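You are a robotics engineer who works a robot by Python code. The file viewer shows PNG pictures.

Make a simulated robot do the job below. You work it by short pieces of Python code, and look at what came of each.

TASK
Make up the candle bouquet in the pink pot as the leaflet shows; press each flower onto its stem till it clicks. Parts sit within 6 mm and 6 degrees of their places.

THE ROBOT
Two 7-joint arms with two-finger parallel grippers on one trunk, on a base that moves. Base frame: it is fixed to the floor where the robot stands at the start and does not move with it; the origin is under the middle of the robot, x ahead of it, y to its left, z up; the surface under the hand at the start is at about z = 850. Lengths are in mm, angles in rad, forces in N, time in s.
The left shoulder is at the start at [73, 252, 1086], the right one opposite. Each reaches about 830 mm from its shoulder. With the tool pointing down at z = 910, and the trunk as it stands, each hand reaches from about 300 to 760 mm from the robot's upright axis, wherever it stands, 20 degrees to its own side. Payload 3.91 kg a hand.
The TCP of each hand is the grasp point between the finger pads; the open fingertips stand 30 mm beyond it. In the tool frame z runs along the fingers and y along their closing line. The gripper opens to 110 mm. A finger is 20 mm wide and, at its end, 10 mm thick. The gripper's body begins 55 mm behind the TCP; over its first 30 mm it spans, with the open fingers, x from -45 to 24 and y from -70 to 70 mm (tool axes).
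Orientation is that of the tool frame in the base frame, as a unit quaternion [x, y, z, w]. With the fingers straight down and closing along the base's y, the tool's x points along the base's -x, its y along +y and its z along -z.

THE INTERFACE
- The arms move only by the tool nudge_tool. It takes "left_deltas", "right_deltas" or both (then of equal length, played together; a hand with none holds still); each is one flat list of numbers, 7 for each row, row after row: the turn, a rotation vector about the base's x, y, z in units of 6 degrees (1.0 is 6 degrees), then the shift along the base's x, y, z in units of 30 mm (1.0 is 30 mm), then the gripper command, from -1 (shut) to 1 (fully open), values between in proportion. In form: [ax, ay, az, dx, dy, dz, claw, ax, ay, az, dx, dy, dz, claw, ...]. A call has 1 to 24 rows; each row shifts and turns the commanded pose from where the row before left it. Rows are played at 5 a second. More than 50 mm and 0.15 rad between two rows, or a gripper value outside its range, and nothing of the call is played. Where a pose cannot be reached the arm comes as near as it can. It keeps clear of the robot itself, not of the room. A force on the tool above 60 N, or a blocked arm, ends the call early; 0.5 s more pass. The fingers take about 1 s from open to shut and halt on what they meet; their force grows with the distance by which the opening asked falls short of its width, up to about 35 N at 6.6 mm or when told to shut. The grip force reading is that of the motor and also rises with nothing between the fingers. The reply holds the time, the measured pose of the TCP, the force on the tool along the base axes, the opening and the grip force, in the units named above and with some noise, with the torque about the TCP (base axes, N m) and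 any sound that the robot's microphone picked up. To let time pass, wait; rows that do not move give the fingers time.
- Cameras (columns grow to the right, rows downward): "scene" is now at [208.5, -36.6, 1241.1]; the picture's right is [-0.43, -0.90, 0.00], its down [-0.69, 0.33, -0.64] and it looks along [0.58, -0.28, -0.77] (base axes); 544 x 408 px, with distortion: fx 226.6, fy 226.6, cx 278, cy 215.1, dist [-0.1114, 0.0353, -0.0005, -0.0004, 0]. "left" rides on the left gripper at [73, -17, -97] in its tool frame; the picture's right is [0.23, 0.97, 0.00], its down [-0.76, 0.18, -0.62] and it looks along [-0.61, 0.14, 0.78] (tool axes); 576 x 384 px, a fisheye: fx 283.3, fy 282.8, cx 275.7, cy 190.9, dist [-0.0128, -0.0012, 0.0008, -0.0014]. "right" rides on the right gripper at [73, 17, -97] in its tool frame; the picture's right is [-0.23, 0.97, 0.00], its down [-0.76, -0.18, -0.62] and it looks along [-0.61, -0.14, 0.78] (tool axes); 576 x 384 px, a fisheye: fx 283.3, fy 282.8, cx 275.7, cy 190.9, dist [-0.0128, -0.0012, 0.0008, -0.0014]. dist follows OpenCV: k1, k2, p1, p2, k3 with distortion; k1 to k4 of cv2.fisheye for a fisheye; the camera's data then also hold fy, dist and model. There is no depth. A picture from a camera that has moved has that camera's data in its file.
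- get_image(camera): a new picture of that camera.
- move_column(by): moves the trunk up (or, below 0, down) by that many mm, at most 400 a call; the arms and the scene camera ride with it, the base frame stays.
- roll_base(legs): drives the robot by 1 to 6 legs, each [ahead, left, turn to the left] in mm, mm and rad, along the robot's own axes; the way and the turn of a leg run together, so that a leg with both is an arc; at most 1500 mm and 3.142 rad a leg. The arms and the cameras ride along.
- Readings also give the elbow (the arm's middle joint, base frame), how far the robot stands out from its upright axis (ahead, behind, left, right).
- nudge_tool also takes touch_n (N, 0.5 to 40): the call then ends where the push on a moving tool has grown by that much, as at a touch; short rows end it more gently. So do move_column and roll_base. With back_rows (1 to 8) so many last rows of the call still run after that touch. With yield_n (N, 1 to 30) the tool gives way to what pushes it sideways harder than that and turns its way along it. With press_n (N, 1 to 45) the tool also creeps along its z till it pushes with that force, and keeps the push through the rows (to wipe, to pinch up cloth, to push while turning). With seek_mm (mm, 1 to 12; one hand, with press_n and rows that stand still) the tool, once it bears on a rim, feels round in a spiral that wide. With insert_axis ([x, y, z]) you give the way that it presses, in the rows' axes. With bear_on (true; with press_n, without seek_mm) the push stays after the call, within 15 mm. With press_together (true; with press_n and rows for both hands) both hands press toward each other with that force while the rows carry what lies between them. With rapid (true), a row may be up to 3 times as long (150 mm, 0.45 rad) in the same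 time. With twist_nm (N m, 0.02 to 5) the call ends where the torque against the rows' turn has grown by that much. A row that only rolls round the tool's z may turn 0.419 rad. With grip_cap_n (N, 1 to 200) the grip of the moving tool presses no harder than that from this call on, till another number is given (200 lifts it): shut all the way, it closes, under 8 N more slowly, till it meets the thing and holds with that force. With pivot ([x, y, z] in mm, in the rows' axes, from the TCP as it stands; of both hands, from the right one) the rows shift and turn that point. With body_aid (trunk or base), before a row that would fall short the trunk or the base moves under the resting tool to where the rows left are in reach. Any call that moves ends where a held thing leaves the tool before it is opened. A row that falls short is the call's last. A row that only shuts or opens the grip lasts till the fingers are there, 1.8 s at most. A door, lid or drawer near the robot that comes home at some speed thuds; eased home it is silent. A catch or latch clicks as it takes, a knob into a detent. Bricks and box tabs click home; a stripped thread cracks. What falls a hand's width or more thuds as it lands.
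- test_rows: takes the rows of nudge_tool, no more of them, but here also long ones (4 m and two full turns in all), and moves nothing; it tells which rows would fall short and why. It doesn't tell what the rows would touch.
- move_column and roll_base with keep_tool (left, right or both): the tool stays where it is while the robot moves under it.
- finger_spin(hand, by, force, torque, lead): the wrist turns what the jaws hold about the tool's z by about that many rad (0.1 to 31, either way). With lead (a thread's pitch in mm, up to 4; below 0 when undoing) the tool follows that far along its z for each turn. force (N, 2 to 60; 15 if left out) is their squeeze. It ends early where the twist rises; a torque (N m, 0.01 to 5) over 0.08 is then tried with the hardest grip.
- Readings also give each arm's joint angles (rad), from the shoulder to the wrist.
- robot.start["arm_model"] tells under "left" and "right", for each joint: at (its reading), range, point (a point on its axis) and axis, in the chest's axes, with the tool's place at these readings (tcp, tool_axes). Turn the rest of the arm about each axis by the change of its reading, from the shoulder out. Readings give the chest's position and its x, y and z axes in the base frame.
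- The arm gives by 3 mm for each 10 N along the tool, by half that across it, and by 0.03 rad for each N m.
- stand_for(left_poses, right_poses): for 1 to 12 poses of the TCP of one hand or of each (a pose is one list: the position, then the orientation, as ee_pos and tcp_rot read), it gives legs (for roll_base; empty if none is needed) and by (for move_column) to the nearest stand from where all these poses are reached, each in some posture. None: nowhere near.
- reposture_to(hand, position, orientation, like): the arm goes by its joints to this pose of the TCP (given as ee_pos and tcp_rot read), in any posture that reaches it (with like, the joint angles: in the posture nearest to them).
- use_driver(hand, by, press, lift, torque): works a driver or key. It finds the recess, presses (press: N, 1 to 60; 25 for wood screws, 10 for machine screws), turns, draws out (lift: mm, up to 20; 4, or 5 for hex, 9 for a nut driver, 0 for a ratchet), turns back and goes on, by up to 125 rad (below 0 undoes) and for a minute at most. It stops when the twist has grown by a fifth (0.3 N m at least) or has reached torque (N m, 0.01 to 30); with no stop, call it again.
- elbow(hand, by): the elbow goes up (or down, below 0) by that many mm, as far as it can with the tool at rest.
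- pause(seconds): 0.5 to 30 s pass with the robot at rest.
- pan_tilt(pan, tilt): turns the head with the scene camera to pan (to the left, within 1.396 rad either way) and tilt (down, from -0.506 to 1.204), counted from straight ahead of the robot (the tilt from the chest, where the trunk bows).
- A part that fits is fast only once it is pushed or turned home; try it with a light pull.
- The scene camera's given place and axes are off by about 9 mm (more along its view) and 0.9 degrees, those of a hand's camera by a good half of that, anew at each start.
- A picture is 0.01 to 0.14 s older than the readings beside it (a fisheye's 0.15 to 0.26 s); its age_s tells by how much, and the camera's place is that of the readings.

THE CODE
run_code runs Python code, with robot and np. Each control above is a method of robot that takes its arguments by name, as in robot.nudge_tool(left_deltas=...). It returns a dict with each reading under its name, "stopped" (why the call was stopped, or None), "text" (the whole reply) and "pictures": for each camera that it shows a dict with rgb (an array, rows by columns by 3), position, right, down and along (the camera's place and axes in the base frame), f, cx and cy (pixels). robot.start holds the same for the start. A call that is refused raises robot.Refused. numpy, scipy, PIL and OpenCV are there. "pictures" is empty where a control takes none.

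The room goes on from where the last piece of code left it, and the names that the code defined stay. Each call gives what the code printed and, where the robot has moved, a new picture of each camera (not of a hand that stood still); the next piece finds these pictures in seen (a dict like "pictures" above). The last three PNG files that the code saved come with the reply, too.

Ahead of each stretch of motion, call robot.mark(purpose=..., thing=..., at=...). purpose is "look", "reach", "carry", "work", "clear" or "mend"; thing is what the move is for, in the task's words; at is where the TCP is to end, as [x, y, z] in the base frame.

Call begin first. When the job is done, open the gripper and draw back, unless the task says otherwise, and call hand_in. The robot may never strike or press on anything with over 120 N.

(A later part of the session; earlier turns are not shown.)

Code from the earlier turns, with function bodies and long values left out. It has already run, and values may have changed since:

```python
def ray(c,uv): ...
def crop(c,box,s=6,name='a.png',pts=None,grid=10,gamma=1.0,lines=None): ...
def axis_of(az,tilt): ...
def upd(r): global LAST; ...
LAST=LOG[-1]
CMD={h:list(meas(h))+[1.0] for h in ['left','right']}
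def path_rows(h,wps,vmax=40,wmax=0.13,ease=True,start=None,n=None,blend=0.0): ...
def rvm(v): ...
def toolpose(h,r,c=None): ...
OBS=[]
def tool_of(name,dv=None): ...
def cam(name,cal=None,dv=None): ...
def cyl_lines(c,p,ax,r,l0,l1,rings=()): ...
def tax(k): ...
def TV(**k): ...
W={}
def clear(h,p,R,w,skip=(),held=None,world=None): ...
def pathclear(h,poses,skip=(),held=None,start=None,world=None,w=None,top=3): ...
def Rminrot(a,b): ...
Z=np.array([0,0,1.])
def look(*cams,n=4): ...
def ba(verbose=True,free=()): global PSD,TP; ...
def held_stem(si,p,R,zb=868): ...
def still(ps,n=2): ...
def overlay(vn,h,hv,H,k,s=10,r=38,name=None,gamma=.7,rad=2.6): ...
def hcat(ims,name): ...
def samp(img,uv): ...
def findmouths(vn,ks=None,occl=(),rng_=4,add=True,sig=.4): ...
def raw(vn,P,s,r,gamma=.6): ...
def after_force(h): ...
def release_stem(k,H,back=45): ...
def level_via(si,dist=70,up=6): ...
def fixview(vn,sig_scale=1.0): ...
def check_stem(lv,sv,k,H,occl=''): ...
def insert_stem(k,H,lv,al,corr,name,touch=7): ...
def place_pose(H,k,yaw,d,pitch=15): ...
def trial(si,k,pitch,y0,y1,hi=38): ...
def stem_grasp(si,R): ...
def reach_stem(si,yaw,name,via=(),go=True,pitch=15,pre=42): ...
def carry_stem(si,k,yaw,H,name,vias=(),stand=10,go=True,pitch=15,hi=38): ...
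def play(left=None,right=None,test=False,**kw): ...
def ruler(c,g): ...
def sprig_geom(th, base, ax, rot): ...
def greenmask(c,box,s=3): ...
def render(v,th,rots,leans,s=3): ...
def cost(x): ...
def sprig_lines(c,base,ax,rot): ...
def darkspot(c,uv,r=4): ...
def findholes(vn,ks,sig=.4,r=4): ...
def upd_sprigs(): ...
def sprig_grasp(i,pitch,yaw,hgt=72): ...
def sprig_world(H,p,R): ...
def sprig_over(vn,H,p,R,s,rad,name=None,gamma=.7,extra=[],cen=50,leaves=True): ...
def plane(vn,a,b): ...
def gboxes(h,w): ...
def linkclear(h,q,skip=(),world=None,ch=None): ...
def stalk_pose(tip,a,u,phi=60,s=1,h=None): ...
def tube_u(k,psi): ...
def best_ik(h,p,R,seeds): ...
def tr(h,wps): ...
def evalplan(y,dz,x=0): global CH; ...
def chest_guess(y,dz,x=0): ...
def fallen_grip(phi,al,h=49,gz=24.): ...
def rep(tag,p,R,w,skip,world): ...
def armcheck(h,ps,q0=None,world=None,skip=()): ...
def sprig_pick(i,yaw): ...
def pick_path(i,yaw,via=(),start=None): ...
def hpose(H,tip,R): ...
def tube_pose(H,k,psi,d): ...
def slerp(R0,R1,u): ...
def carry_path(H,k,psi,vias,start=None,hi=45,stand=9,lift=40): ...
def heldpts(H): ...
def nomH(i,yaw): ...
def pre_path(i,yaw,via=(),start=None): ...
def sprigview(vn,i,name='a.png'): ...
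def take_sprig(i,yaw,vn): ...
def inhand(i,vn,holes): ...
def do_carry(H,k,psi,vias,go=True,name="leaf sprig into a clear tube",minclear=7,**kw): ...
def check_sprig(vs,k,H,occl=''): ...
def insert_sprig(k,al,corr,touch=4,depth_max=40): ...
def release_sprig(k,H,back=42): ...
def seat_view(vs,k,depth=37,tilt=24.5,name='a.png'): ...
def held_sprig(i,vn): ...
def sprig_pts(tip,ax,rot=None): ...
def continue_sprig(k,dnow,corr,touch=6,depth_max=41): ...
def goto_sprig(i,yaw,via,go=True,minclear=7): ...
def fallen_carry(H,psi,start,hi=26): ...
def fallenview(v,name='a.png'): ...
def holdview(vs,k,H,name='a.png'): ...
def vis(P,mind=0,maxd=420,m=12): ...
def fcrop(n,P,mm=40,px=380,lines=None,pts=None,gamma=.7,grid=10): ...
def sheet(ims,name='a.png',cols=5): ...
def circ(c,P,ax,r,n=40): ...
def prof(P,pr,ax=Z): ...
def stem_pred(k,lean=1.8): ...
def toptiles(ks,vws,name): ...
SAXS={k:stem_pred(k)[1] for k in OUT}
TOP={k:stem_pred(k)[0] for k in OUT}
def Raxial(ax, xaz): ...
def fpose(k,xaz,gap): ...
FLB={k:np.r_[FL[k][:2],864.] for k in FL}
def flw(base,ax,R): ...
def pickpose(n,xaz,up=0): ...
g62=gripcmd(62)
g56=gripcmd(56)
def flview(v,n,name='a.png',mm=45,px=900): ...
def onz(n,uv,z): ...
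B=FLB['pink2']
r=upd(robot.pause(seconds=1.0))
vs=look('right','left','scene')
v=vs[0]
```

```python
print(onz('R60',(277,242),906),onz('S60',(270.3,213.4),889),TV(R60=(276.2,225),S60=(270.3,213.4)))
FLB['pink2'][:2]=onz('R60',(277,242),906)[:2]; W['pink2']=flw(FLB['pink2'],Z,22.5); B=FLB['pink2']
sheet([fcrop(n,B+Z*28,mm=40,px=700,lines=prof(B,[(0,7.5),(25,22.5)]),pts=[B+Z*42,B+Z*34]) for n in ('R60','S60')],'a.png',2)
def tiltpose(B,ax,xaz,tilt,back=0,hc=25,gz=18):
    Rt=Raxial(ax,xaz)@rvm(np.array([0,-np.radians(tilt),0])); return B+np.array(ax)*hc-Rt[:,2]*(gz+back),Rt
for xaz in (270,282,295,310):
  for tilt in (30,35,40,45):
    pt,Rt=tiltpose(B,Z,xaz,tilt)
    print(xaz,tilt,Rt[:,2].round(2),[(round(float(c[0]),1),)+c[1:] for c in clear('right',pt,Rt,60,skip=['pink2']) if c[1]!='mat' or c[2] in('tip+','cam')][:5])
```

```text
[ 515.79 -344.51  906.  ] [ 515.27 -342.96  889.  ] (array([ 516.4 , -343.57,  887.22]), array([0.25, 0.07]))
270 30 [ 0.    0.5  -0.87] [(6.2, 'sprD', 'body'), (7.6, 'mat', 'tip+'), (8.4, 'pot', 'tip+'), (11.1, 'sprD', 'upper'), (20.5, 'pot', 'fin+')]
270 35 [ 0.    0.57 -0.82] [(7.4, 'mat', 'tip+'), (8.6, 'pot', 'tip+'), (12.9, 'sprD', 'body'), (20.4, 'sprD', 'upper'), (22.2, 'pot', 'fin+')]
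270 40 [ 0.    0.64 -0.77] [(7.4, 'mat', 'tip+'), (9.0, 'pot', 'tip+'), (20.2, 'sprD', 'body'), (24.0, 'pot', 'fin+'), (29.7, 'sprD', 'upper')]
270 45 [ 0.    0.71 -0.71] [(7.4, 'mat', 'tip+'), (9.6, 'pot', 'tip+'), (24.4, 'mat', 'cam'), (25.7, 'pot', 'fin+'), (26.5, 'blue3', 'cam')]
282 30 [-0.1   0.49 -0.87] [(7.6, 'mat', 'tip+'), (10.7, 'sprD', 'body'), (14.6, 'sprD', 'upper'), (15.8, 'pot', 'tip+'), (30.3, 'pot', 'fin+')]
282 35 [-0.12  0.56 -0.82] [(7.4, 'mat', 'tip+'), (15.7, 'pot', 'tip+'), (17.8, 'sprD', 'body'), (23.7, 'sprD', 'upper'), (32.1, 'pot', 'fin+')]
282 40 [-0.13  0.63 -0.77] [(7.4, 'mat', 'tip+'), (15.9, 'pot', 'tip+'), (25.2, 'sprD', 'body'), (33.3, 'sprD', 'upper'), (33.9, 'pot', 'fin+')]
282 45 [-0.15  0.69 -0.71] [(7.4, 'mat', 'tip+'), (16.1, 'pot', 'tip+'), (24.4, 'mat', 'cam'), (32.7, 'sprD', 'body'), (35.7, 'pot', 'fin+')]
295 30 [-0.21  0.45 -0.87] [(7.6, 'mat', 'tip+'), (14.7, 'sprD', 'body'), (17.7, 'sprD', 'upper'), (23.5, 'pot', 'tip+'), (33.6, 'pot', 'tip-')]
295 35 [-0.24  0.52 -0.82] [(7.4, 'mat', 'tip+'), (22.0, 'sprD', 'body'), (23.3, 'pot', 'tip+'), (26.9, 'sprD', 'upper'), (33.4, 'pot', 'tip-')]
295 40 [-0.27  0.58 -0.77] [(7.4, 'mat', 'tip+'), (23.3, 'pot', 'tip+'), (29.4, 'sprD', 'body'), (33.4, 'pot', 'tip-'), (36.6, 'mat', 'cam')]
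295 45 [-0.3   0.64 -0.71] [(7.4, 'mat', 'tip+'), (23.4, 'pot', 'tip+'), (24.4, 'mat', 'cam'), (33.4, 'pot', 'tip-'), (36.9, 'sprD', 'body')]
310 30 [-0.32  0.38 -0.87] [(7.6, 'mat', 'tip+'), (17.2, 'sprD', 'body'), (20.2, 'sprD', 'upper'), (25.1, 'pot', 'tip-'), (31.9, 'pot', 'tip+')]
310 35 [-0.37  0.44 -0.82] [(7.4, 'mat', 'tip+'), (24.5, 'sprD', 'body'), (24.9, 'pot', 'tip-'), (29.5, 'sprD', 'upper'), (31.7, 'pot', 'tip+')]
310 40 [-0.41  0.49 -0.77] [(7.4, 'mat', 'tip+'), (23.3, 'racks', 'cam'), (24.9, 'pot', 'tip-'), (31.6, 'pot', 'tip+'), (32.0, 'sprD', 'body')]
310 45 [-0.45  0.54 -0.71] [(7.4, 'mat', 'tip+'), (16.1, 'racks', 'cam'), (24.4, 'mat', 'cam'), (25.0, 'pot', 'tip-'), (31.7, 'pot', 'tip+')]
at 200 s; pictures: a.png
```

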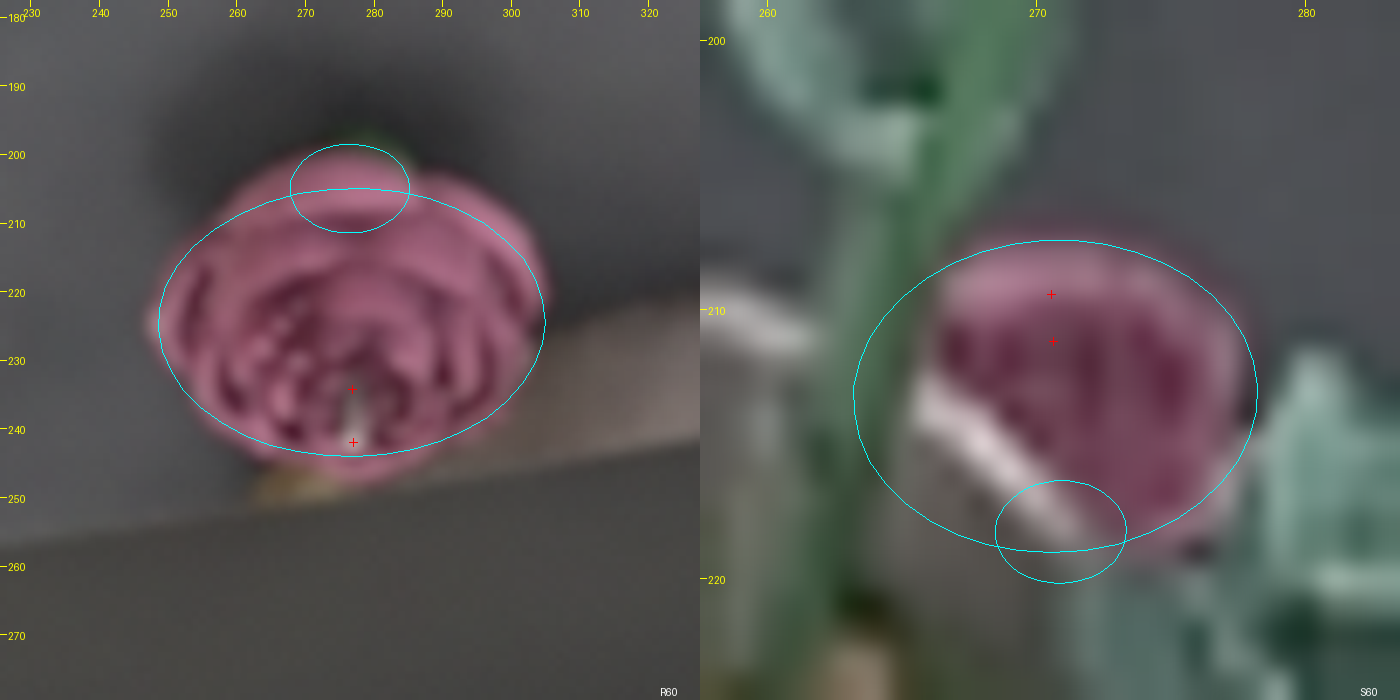

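```python
pg,Rg=tiltpose(B,Z,292,35); zg=Rg[:,2]
def Hof(B,ax,p,R): return dict(tip=(np.array(B)-p)@R,ax=np.array(ax)@R)
Hn=Hof(B,Z,pg,Rg); print(Hn)
def stempose(H,k,xaz,gap,top=None,ax=None):
    top=TOP[k] if top is None else top; aw=SAXS[k] if ax is None else ax
    a=H['ax']; u=np.array([1.,0,0]); u=u-(u@a)*a; u/=np.linalg.norm(u)
    A=np.array([a,u,np.cross(a,u)]).T; uw=Rminrot(Z,aw)@axis_of(xaz,90); Bm=np.array([aw,uw,np.cross(aw,uw)]).T
    return hpose(H,top+aw*gap,Bm@A.T)
for xaz in (250,268,285):
    pe,Re=stempose(Hn,'e',xaz,-10); print(xaz,pe,Re[:,2],[(round(float(c[0]),1),)+c[1:] for c in clear('right',pe,Re,56)[:4]],tr('right',[(pg,Rg,g62),(pe+[0,-30,30],Re,g62),(pe,Re,g62)]))
CMD['right'][0]=tool_of(v)[0]
ps=path_rows('right',[(pg-zg*62+[0,0,-4],slerp(CMD['right'][1],Rg,.85),g62),(pg-zg*40,Rg,g62)],vmax=25,wmax=.11,blend=.5)
pc=pathclear('right',ps+[(pg,Rg,g62)],top=7); ac=armcheck('right',ps+[(pg,Rg,g62)]); t=tr('right',ps+[(pg,Rg,g62)]); print(len(ps),pc,ac,t)
if 'every row' in t and ac['link'][0]>25 and pc[0][0]>5:
    robot.mark(purpose="reach",thing="pink candle flower, at its new place by the pot",at=[float(x) for x in pg])
    r=play(right=still(ps,2)); vs=look('right','left','scene'); v=vs[0]
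    findholes(v,['g1','g2','g3','g4'],r=5)
    if any(o[0]==v for o in OBS): print(fixview(v))
    flview(v,'pink2')
```

```text
{'tip': array([14.34,  0.  , 38.48]), 'ax': array([-0.57,  0.  , -0.82])}
250 [ 442.73 -334.9  1079.17] [ 0.2   0.75 -0.63] [(24.6, 'sprD', 'tip-'), (25.1, 'steme', 'tip-'), (25.1, 'steme', 'tip+'), (33.9, 'sprE', 'tip+')] every row is in reach
268 [ 445.91 -335.5  1079.03] [ 0.03  0.78 -0.62] [(25.1, 'steme', 'tip-'), (25.1, 'steme', 'tip+'), (27.4, 'sprD', 'tip-'), (27.5, 'sprE', 'tip+')] every row is in reach
285 [ 448.94 -335.17 1079.17] [-0.14  0.76 -0.63] [(24.7, 'sprE', 'tip+'), (25.1, 'steme', 'tip+'), (25.1, 'steme', 'tip-'), (33.6, 'sprD', 'tip-')] every row is in reach
7 [(7.4, 'mat', 'tip+', 7), (7.4, 'mat', 'tip-', 7), (8.9, 'pink2', 'tip+', 7), (8.9, 'pink2', 'tip-', 7), (15.0, 'pink2', 'fin-', 7), (15.1, 'pink2', 'fin+', 7), (26.7, 'sprD', 'body', 7)] {'margin': (0.55, 'j6', 5), 'link': (74, 'sprD', 'fore', 7), 'bad': [], 'q': array([ 1.27,  0.59, -1.26,  1.08,  1.83, -1.4 , -1.61])} every row is in reach
t 202.1 stopped: None
right pos [ 529.2 -375.3  936.8] cmd-err [0.95 0.06 0.29] rot err [ 0.08 -0.33 -0.32] F [-0.4, -0.2, -0.1] M [0.01, 0.01, -0.02] w 61.4 gf 0.1 q [1.314, 0.628, -1.23, 1.087, 1.84, -1.463, -1.606]
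  >> right joints allow a turn about the tool's z of: [4.712, -1.396]
views ['R61', 'L61', 'S61']
R61 {'g1': (-0.2, 0.1), 'g2': (-0.1, 0.4)}
[-0.16 -0.16 -0.07  0.01  0.    0.  ]
at 202 s; pictures: scene, right, a.png
```

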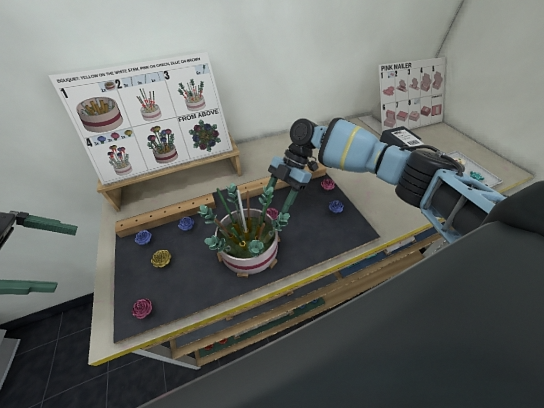

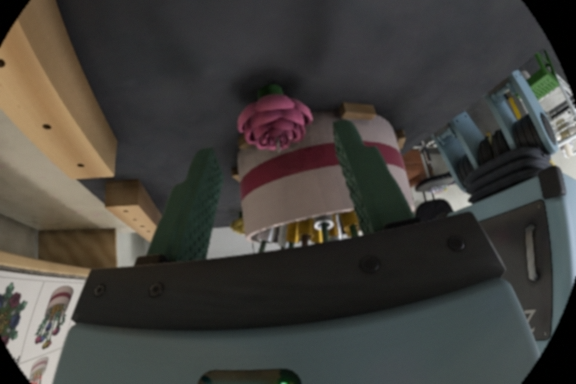

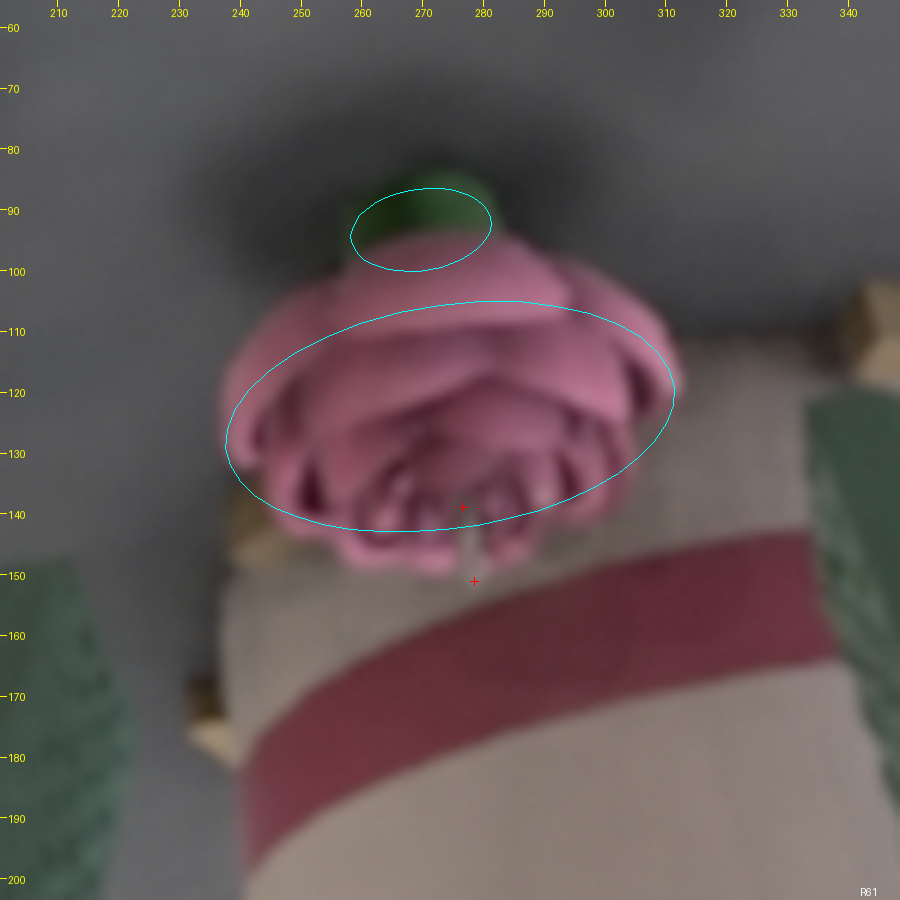

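```python
X,e=TV(R60=(277,242),R61=(278.3,149.7)); print(X,e)
FLB['pink2'][:2]=X[:2]; FLB['pink2'][2]=863.; B=FLB['pink2']
pg,Rg=tiltpose(B,Z,292,35,gz=17); zg=Rg[:,2]
p_,R_=tool_of(v); print('actual-cmd',p_-CMD['right'][0]); CMD['right'][0]=p_
ps=[(pg-zg*29,Rg,g62),(pg-zg*13,Rg,g62),(pg-zg*3,Rg,g56),(pg,Rg,g56),(pg,Rg,-1.0),(pg,Rg,-1.0),(pg,Rg,-1.0)]
r=play(right=ps,grip_cap_n=25)
vs=look('right','left','scene'); gv=vs[0]
findholes(gv,['g1','g2','g3','g4'],r=5)
if any(o[0]==gv for o in OBS): print(fixview(gv))
flview(gv,'pink2')
```

```text
[ 515.63 -343.18  904.64] [0.31 0.4 ]
actual-cmd [-0.06 -0.61  0.09]
t 204.5 stopped: None
right pos [ 517.9 -352.2  901.9] cmd-err [-1.39  0.02 -0.03] rot err [ 0.05 -0.05 -0.13] F [-0.5, 0.2, 0.2] M [0.0, 0.01, -0.01] w 42.5 gf 20.7 q [1.271, 0.595, -1.271, 1.093, 1.831, -1.382, -1.6]
  >> right joints allow a turn about the tool's z of: [4.712, -1.396]
views ['R62', 'L62', 'S62']
R62 {'g1': (1.3, -1.4)}
[ 0.72 -0.2   0.78  0.   -0.02 -0.01]
at 205 s; pictures: scene, right, a.png
```

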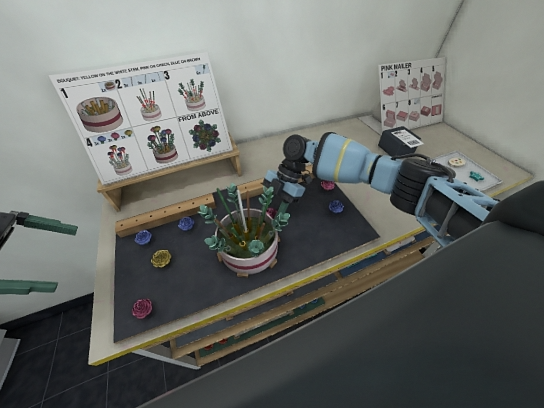

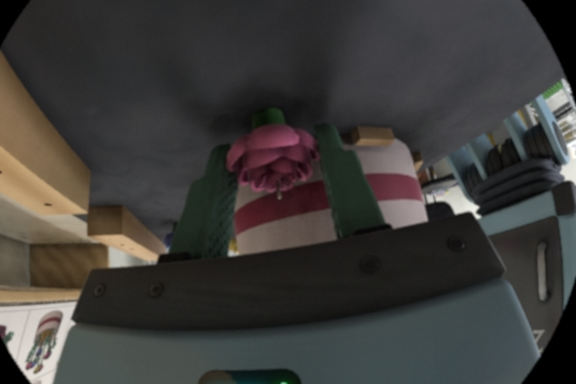

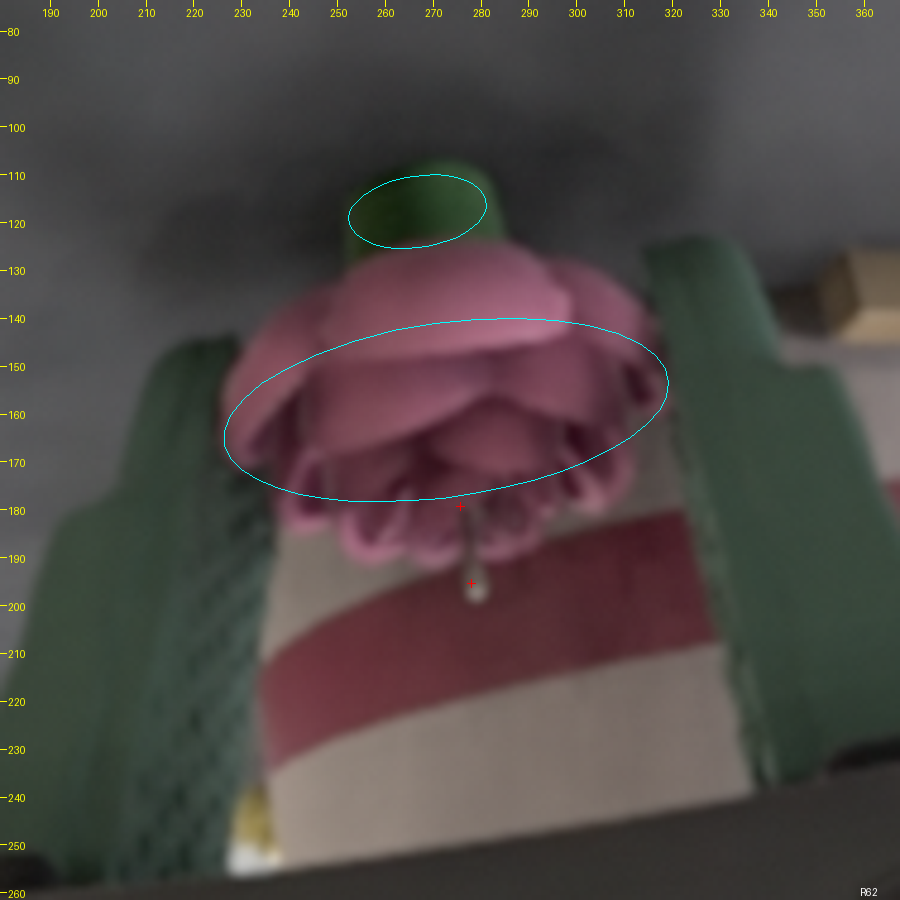

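```python
B=np.r_[FLB['pink2'][:2],862.2]; p_,R_=tool_of(gv); H=Hof(B,Z,p_,R_); print(H); CMD['right'][0]=p_
def heldfl(H,R=22.5): return flw(H['tip'],H['ax'],R)
W.pop('pink2')
k='e'; xaz=272
p,R,_=CMD['right']; p1,R1=stempose(H,k,xaz,26); p2,_=stempose(H,k,xaz,8); pe,Re=stempose(H,k,xaz,-10)
wp=[(p+np.array([8,-20,22.]),R,-1),(np.array([533,-400,965.]),R,-1),(np.array([515,-408,1050.]),slerp(R,R1,.4),-1),(np.array([468,-372,1118.]),slerp(R,R1,.9),-1),(p1,R1,-1),(p2,R1,-1)]
ps=path_rows('right',wp,vmax=30,wmax=.11,blend=.6)
pc=pathclear('right',ps,held=heldfl(H),w=43,top=7); ac=armcheck('right',ps+[(pe,Re,-1)]); t=tr('right',ps+[(pe,Re,-1)]); print(len(ps),pc,ac,t)
def socket_lines(c,m,ax,R=22.5): return cyl_lines(c,m,ax,8,0,10,[(0,8)])+[circ(c,m+ax*25.5,ax,R)]
def stemcheck(h,vs,k,H,name='a.png',mm=22):
    p,R=tool_of([x for x in vs if x[0]==h[0].upper()][0]); m=p+R@H['tip']; ax=R@H['ax']; d=m-TOP[k]; al=d@SAXS[k]; lat=d-al*SAXS[k]
    print('gap',al,'lat',lat,'axis err',np.degrees(np.cross(ax,SAXS[k])))
    L=lambda c:socket_lines(c,m,ax)+cyl_lines(c,TOP[k],SAXS[k],2.75,-30,0,[(0,2.75)])
    sheet([fcrop(n,TOP[k]+SAXS[k]*5,mm=mm,px=600,lines=L,pts=[TOP[k],m],grid=5) for n in vs]+[fcrop(n,TOP[k]+SAXS[k]*5,mm=mm,px=600,pts=np.array([TOP[k]+500]),grid=5,gamma=.6) for n in vs],name,len(vs))
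    return al,lat
if 'every row' in t and ac['link'][0]>25 and pc[0][0]>4:
    robot.mark(purpose="carry",thing="pink flower to a green stem",at=[float(x) for x in p2])
    r=play(right=still(ps,2)); vs=look('right','left','scene'); al,lat=stemcheck('right',vs,k,H)
```

```text
{'tip': array([15.26, -0.72, 38.41]), 'ax': array([-0.57, -0.  , -0.82])}
12 [(3.6, 'steme', 'held', 11), (8.6, 'mat', 'tip+', 0), (8.6, 'mat', 'tip-', 0), (18.1, 'pot', 'held', 0), (21.5, 'sprD', 'body', 0), (22.2, 'pot', 'tip+', 0), (24.5, 'steme', 'tip-', 11)] {'margin': (0.47, 'j6', 3), 'link': (84, 'sprD', 'fore', 0), 'bad': [], 'q': array([ 1.21,  0.97, -0.99,  1.8 ,  2.01, -1.17, -0.99])} every row is in reach
at 205 s; pictures: scene
```

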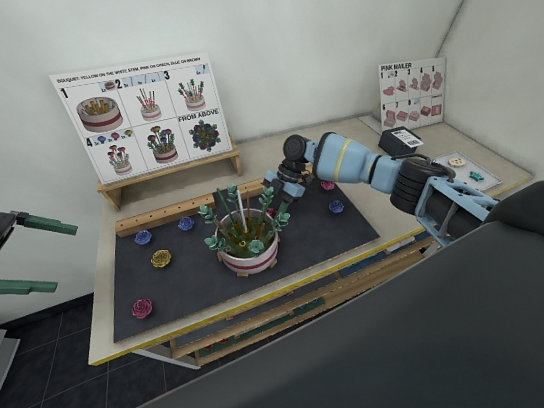

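```python
ps=path_rows('right',wp,vmax=26,wmax=.11,blend=.6)
robot.mark(purpose="carry",thing="pink flower to a green stem",at=[float(x) for x in p2])
r=play(right=still(ps,2)); vs=look('right','left','scene'); al,lat=stemcheck('right',vs,k,H)
```

```text
t 207.6 stopped: None
right pos [ 447.4 -340.  1097.5] cmd-err [1.74 0.03 0.56] rot err [-0.13  0.16  0.2 ] F [0.2, -0.1, 0.5] M [-0.04, -0.05, 0.02] w 42.5 gf 20.4 q [1.323, 1.011, -1.093, 1.801, 2.086, -1.154, -1.0]
  >> right joints allow a turn about the tool's z of: [4.189, -2.094]
views ['R63', 'L63', 'S63']
gap 8.300288051504795 lat [ 1.31 -0.52 -0.14] axis err [ 0.11 -0.24 -0.07]
at 208 s; pictures: scene, right, a.png
```

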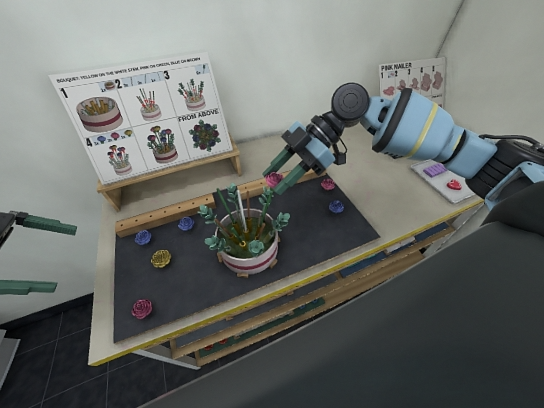

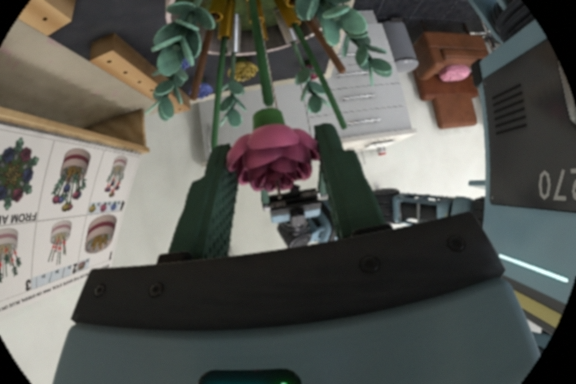

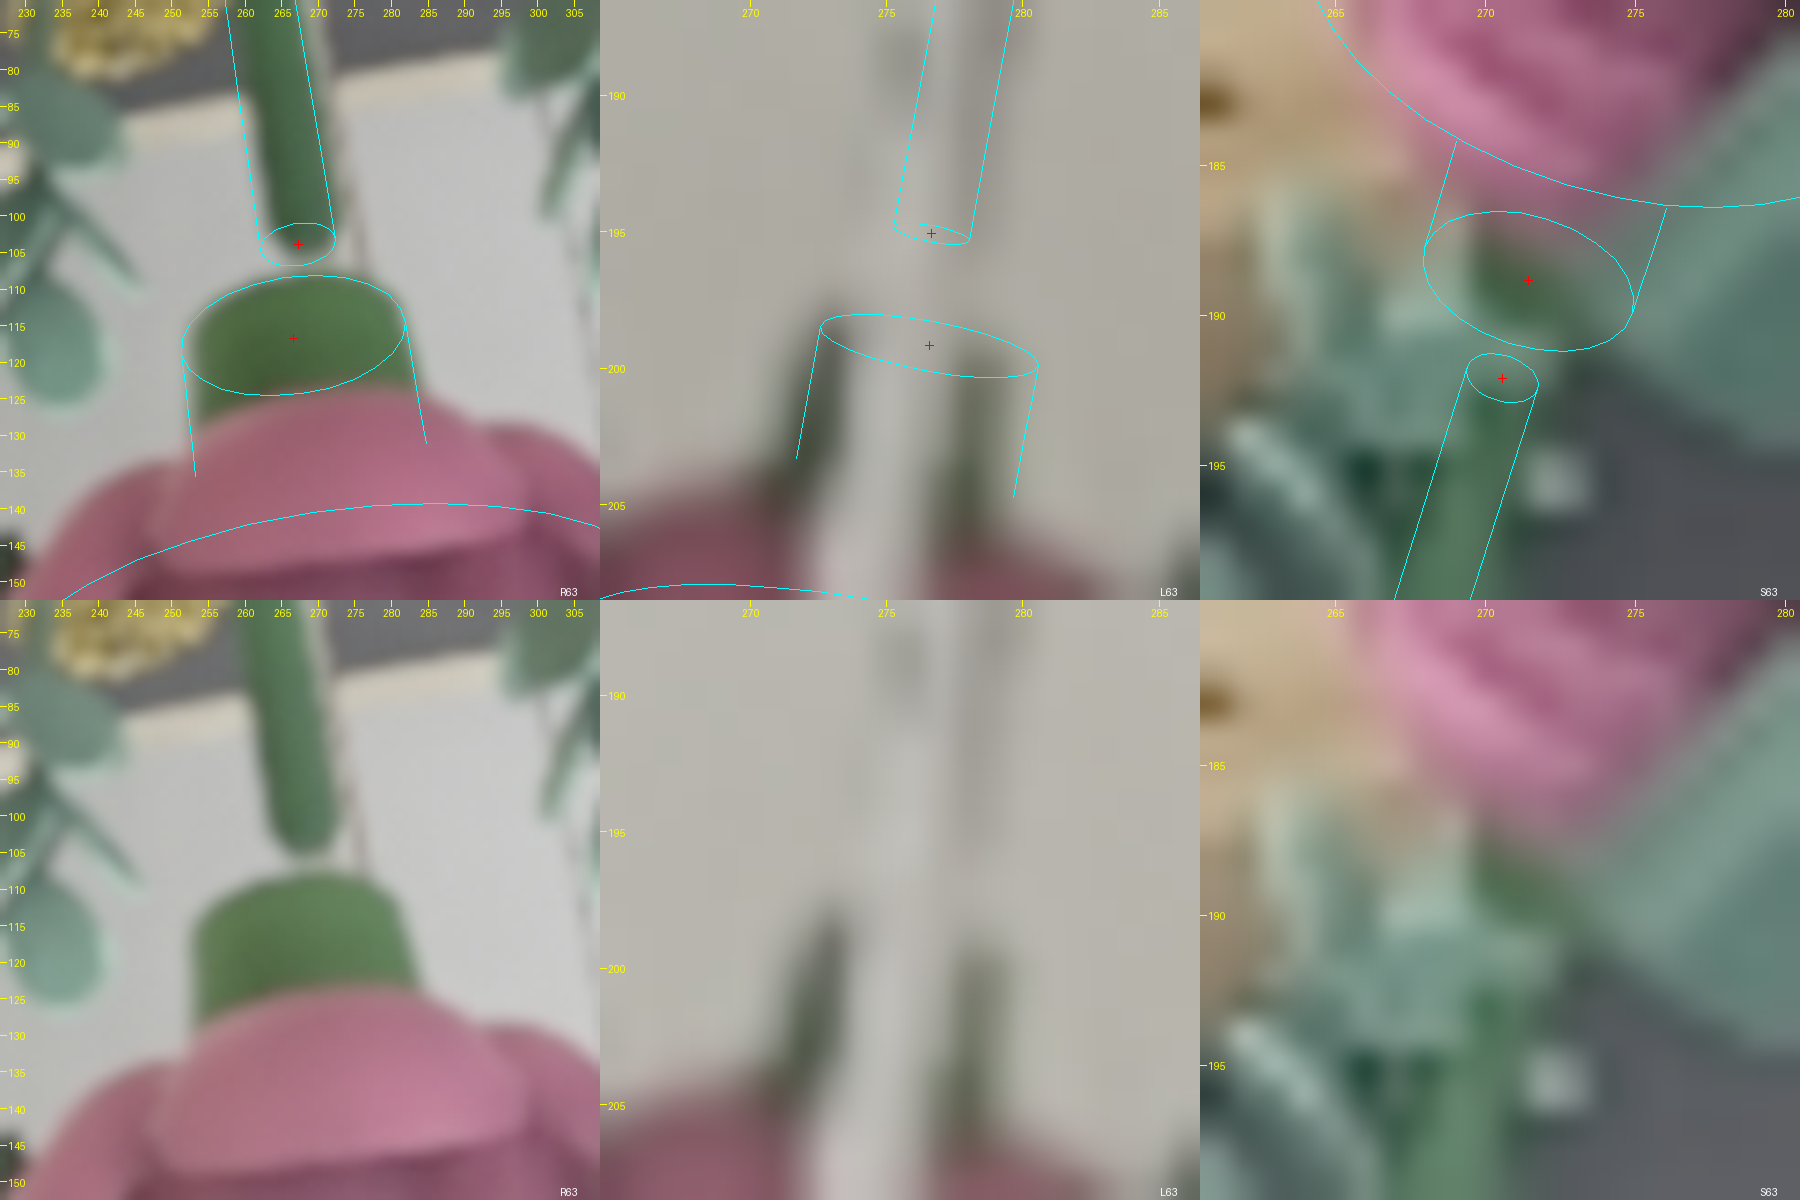

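```python
def gapnow(h,k,H,r=None):
    p,R=toolpose(h,r or LAST); d=p+R@H['tip']-TOP[k]; return d@SAXS[k], d-(d@SAXS[k])*SAXS[k]
def sounds(r): return [l for l in r['text'].split('\n') if any(w in l.lower() for w in ('sound','click','heard','thud','micro','crack'))]
ax=SAXS[k]; p0,R0_,_=CMD['right']; corr=-lat
ps=[(p0+corr-ax*s,R0_,-1) for s in [2,5,8,11,14,17,20,23]]
robot.mark(purpose="work",thing="press the pink flower onto the green stem till it clicks",at=[float(x) for x in p0+corr-ax*19])
r=play(right=ps,touch_n=4); print(gapnow('right',k,H),sounds(r))
vs=look('right','left','scene'); stemcheck('right',vs,k,H)
```

```text
t 209.9 stopped: stopped in row 8 (right hand): the force on the tool changed by as much as was asked; the commanded pose now lies on the row's line, as far along as the tool got
right pos [ 445.3 -334.3 1077.8] cmd-err [ 0.69 -1.32  2.77] rot err [ 0.13 -0.09 -0.2 ] F [0.1, 0.2, 2.0] M [0.09, -0.07, -0.03] w 42.5 gf 21.1 q [1.283, 1.002, -1.1, 1.813, 2.056, -1.112, -1.007]
  >> right joints allow a turn about the tool's z of: [4.189, -2.094]
  >> heard: snap
  >> stopped in row 8 (right hand): the force on the tool changed by as much as was asked; the commanded pose now lies on the row's line, as far along as the tool got
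  (re-synced right )
(np.float64(-11.996730153728718), array([-0.44,  0.26,  0.07])) ['heard: snap']
views ['R64', 'L64', 'S64']
gap -11.888208585598704 lat [-0.06  0.69  0.2 ] axis err [-0.13  0.07  0.02]
at 210 s; pictures: scene, right, a.png
```

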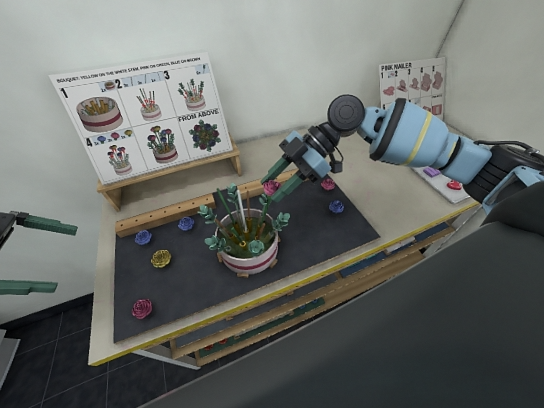

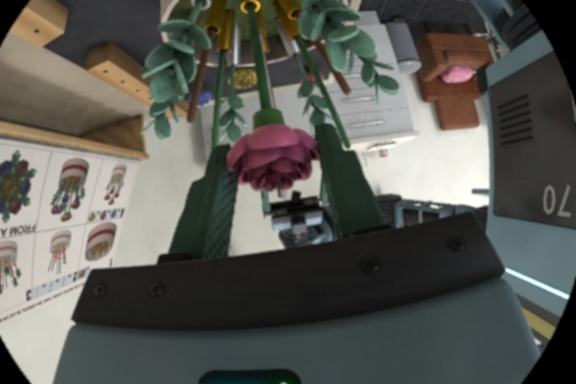

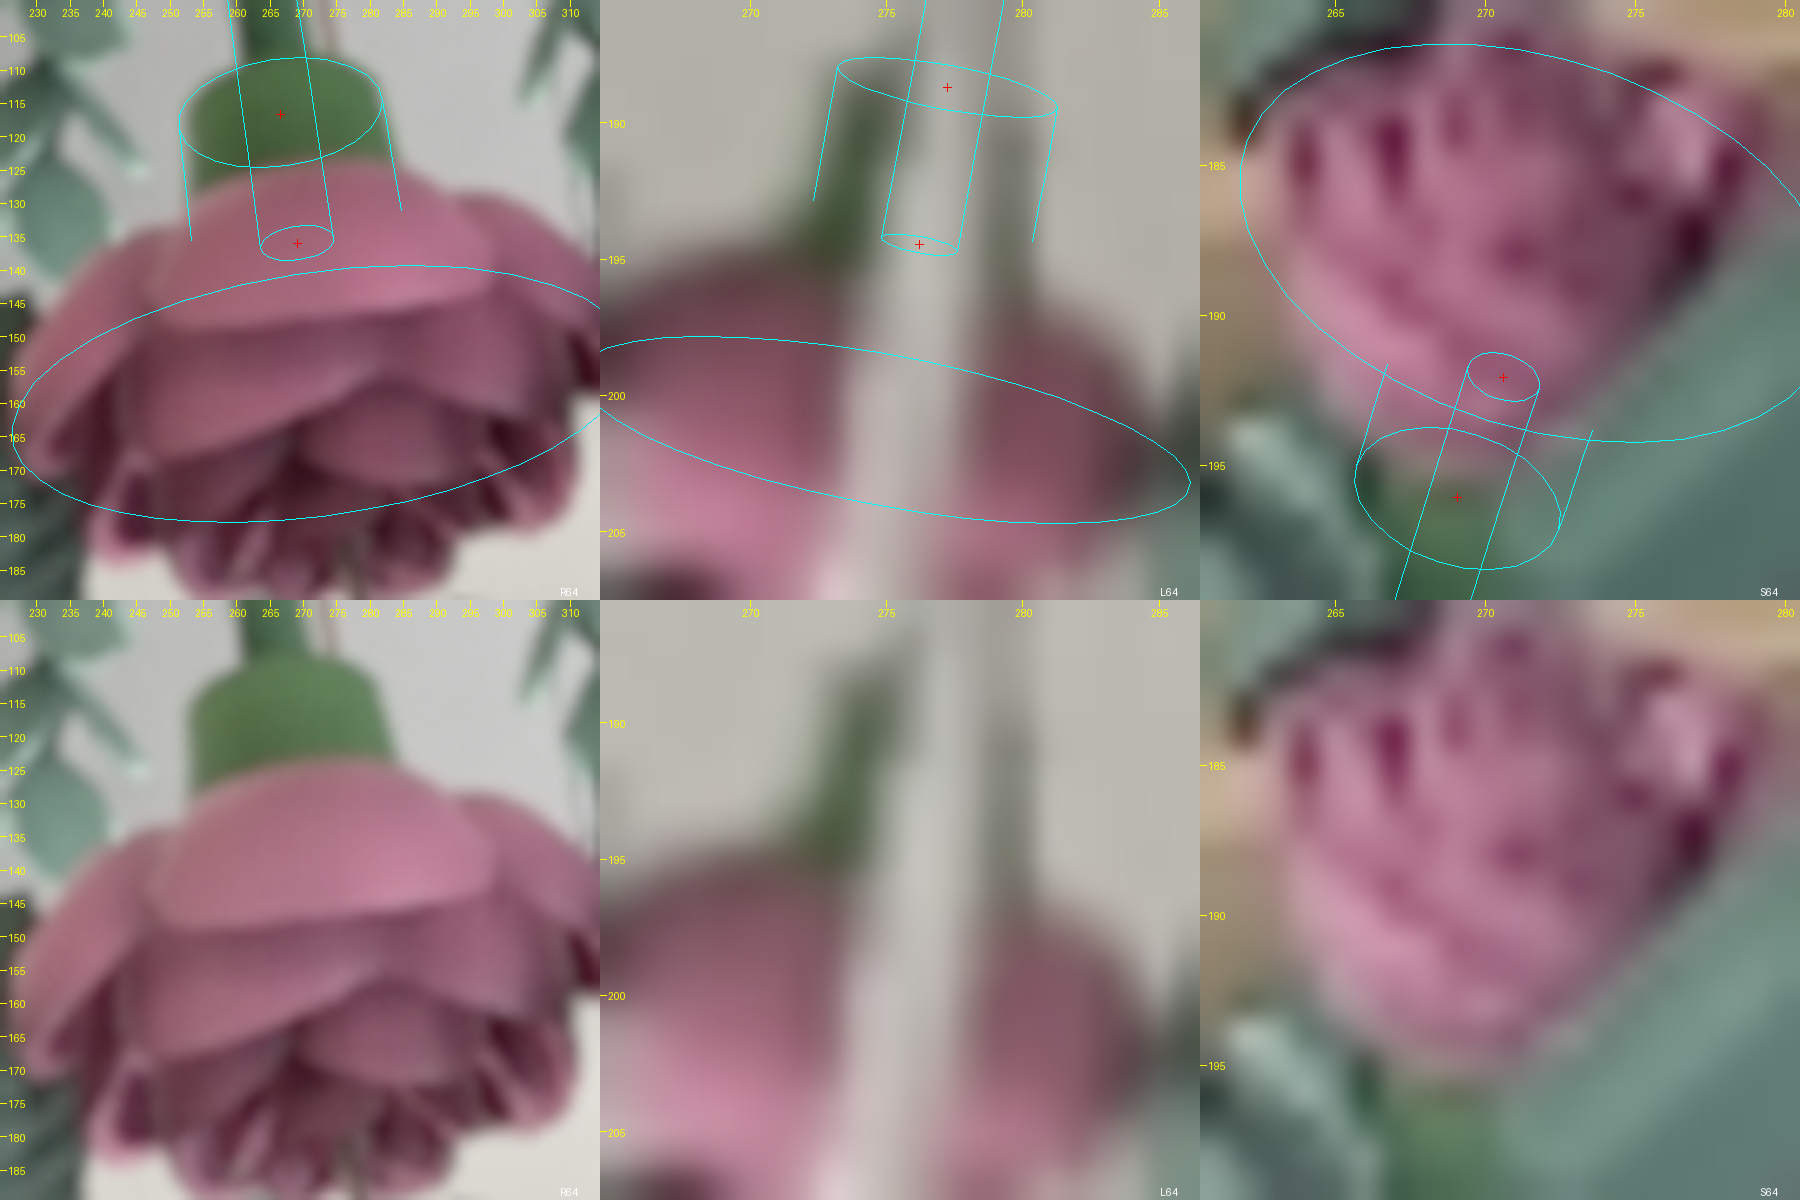

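```python
p0,R0_,_=CMD['right']
ps=[(p0-ax*s,R0_,-1) for s in [1,2,3,4]]+[(p0-ax*(4-s),R0_,-1) for s in [6,14,20,23,23,23]]
r=play(right=ps,touch_n=9,back_rows=6); print(gapnow('right',k,H),sounds(r))
vs=look('right','left','scene'); stemcheck('right',vs,k,H)
```

```text
t 212.6 stopped: None
right pos [ 445.5 -338.4 1095.1] cmd-err [ 0.39  1.16 -0.91] rot err [ 0.2  -0.02 -0.16] F [-0.3, -0.2, 0.6] M [0.1, 0.01, 0.0] w 42.5 gf 21.1 q [1.302, 1.011, -1.079, 1.813, 2.073, -1.143, -0.991]
  >> right joints allow a turn about the tool's z of: [4.189, -2.094]
  >> a touch in row 5; it went on from row 6
(np.float64(5.126850165371761), array([-0.08,  0.46,  0.14])) []
views ['R65', 'L65', 'S65']
gap 5.164077244870358 lat [0.17 0.42 0.12] axis err [-0.17 -0.01 -0.  ]
at 213 s; pictures: scene, right, a.png
```

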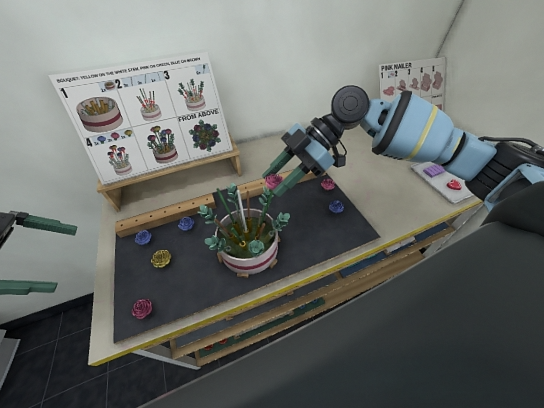

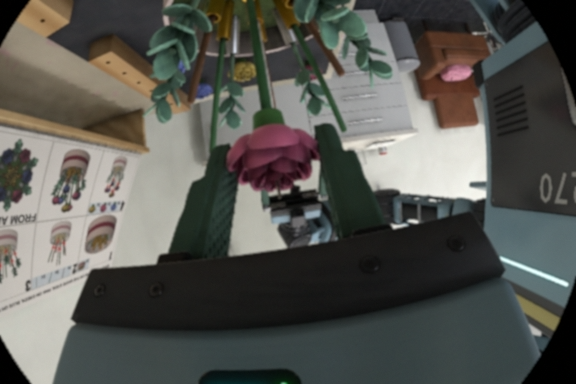

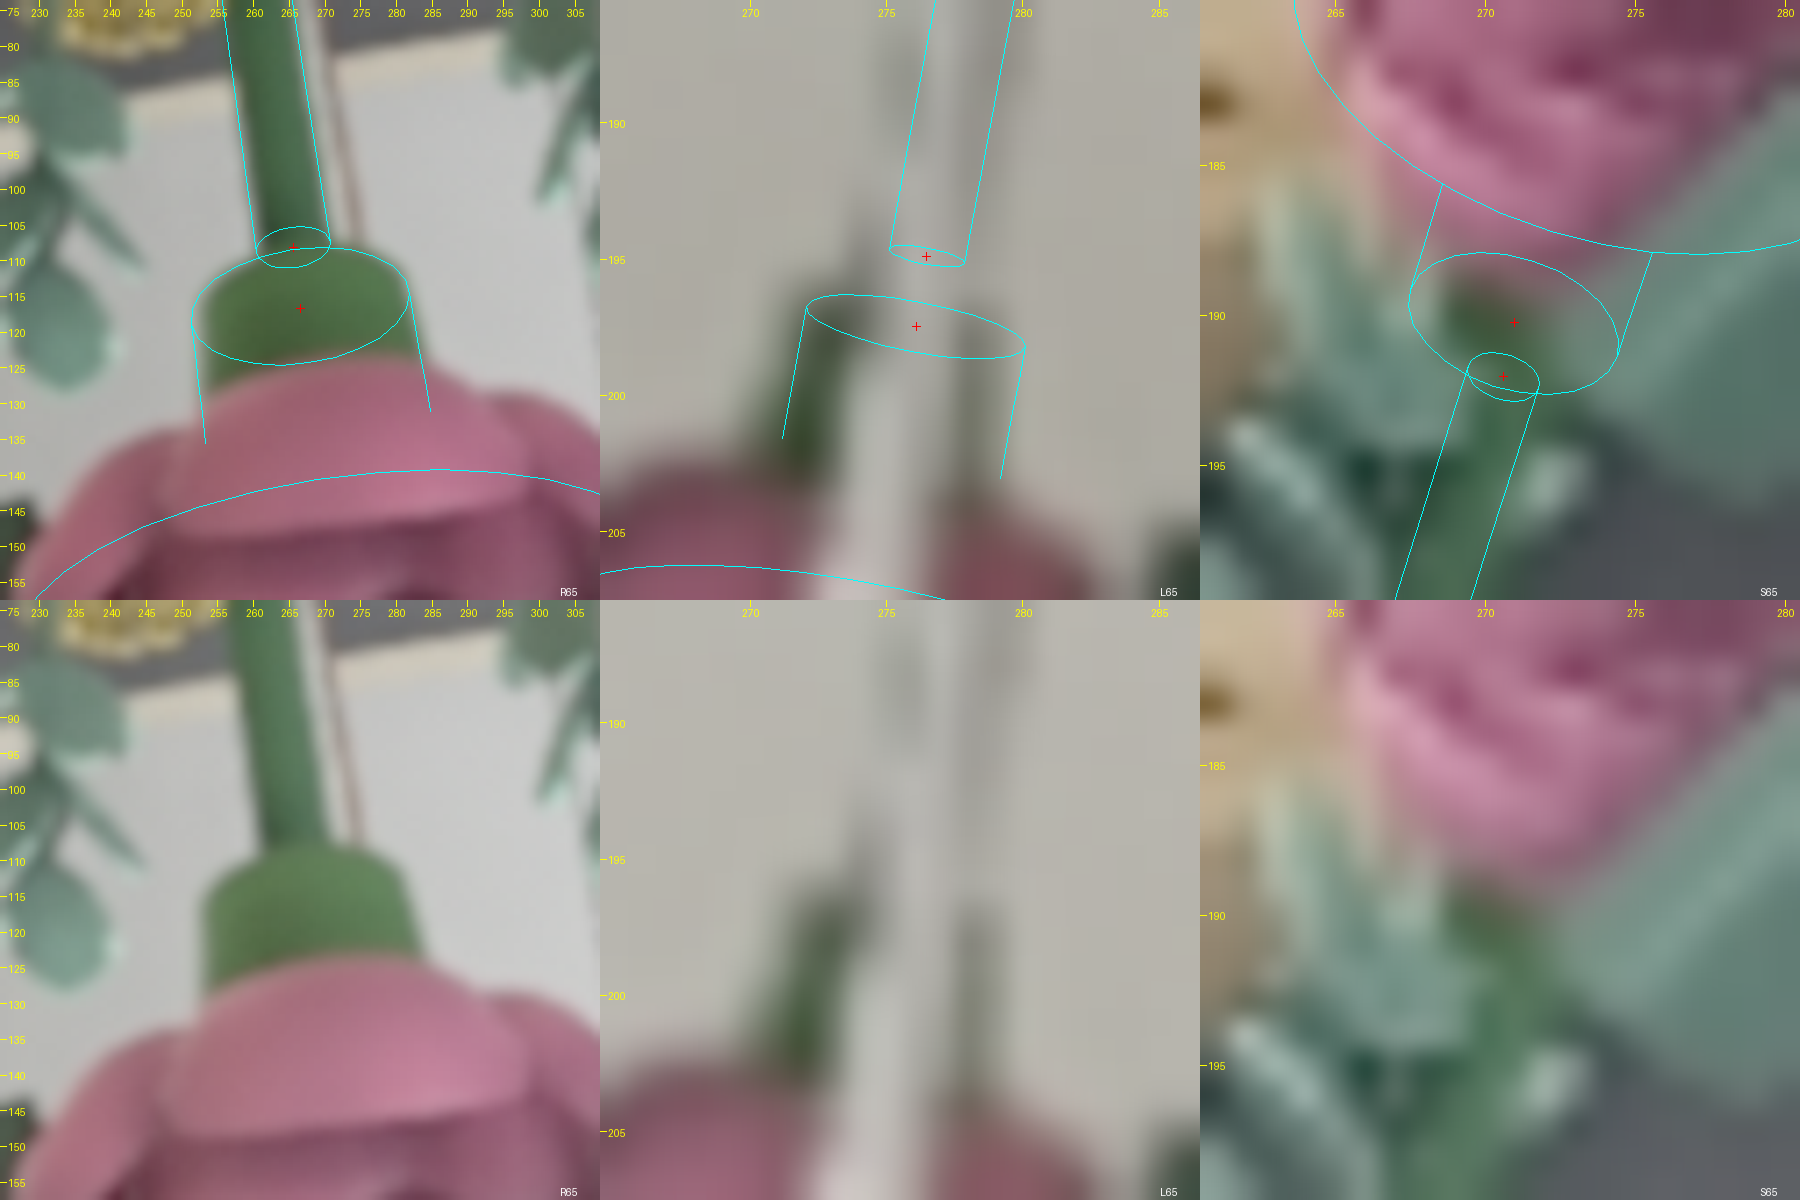

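```python
hcat([crop(cam(n),(250,90,286,122),16,None,gamma=.8,grid=5) for n in ('R63','R64','R65')],'a.png')
for n in ('R63','R64','R65'):
    a=cam(n)['rgb'].astype(float); g=a[...,1]-0.5*(a[...,0]+a[...,2])
    print(n,[ (y,round(float(np.clip((175-a[y,255:277,2])/110,0,1).sum()),1)) for y in range(96,110)])
```

```text
R63 [(96, 13.6), (97, 13.8), (98, 13.9), (99, 13.8), (100, 13.7), (101, 13.5), (102, 13.0), (103, 12.2), (104, 11.2), (105, 9.7), (106, 8.2), (107, 9.1), (108, 12.9), (109, 16.8)]
R64 [(96, 14.7), (97, 14.7), (98, 14.7), (99, 14.7), (100, 14.6), (101, 14.7), (102, 14.6), (103, 14.6), (104, 14.6), (105, 14.8), (106, 15.0), (107, 15.7), (108, 16.7), (109, 17.9)]
R65 [(96, 13.8), (97, 13.8), (98, 13.8), (99, 13.9), (100, 14.0), (101, 14.1), (102, 14.0), (103, 14.0), (104, 14.0), (105, 14.1), (106, 14.4), (107, 15.2), (108, 16.4), (109, 17.7)]
at 213 s; pictures: a.png
```

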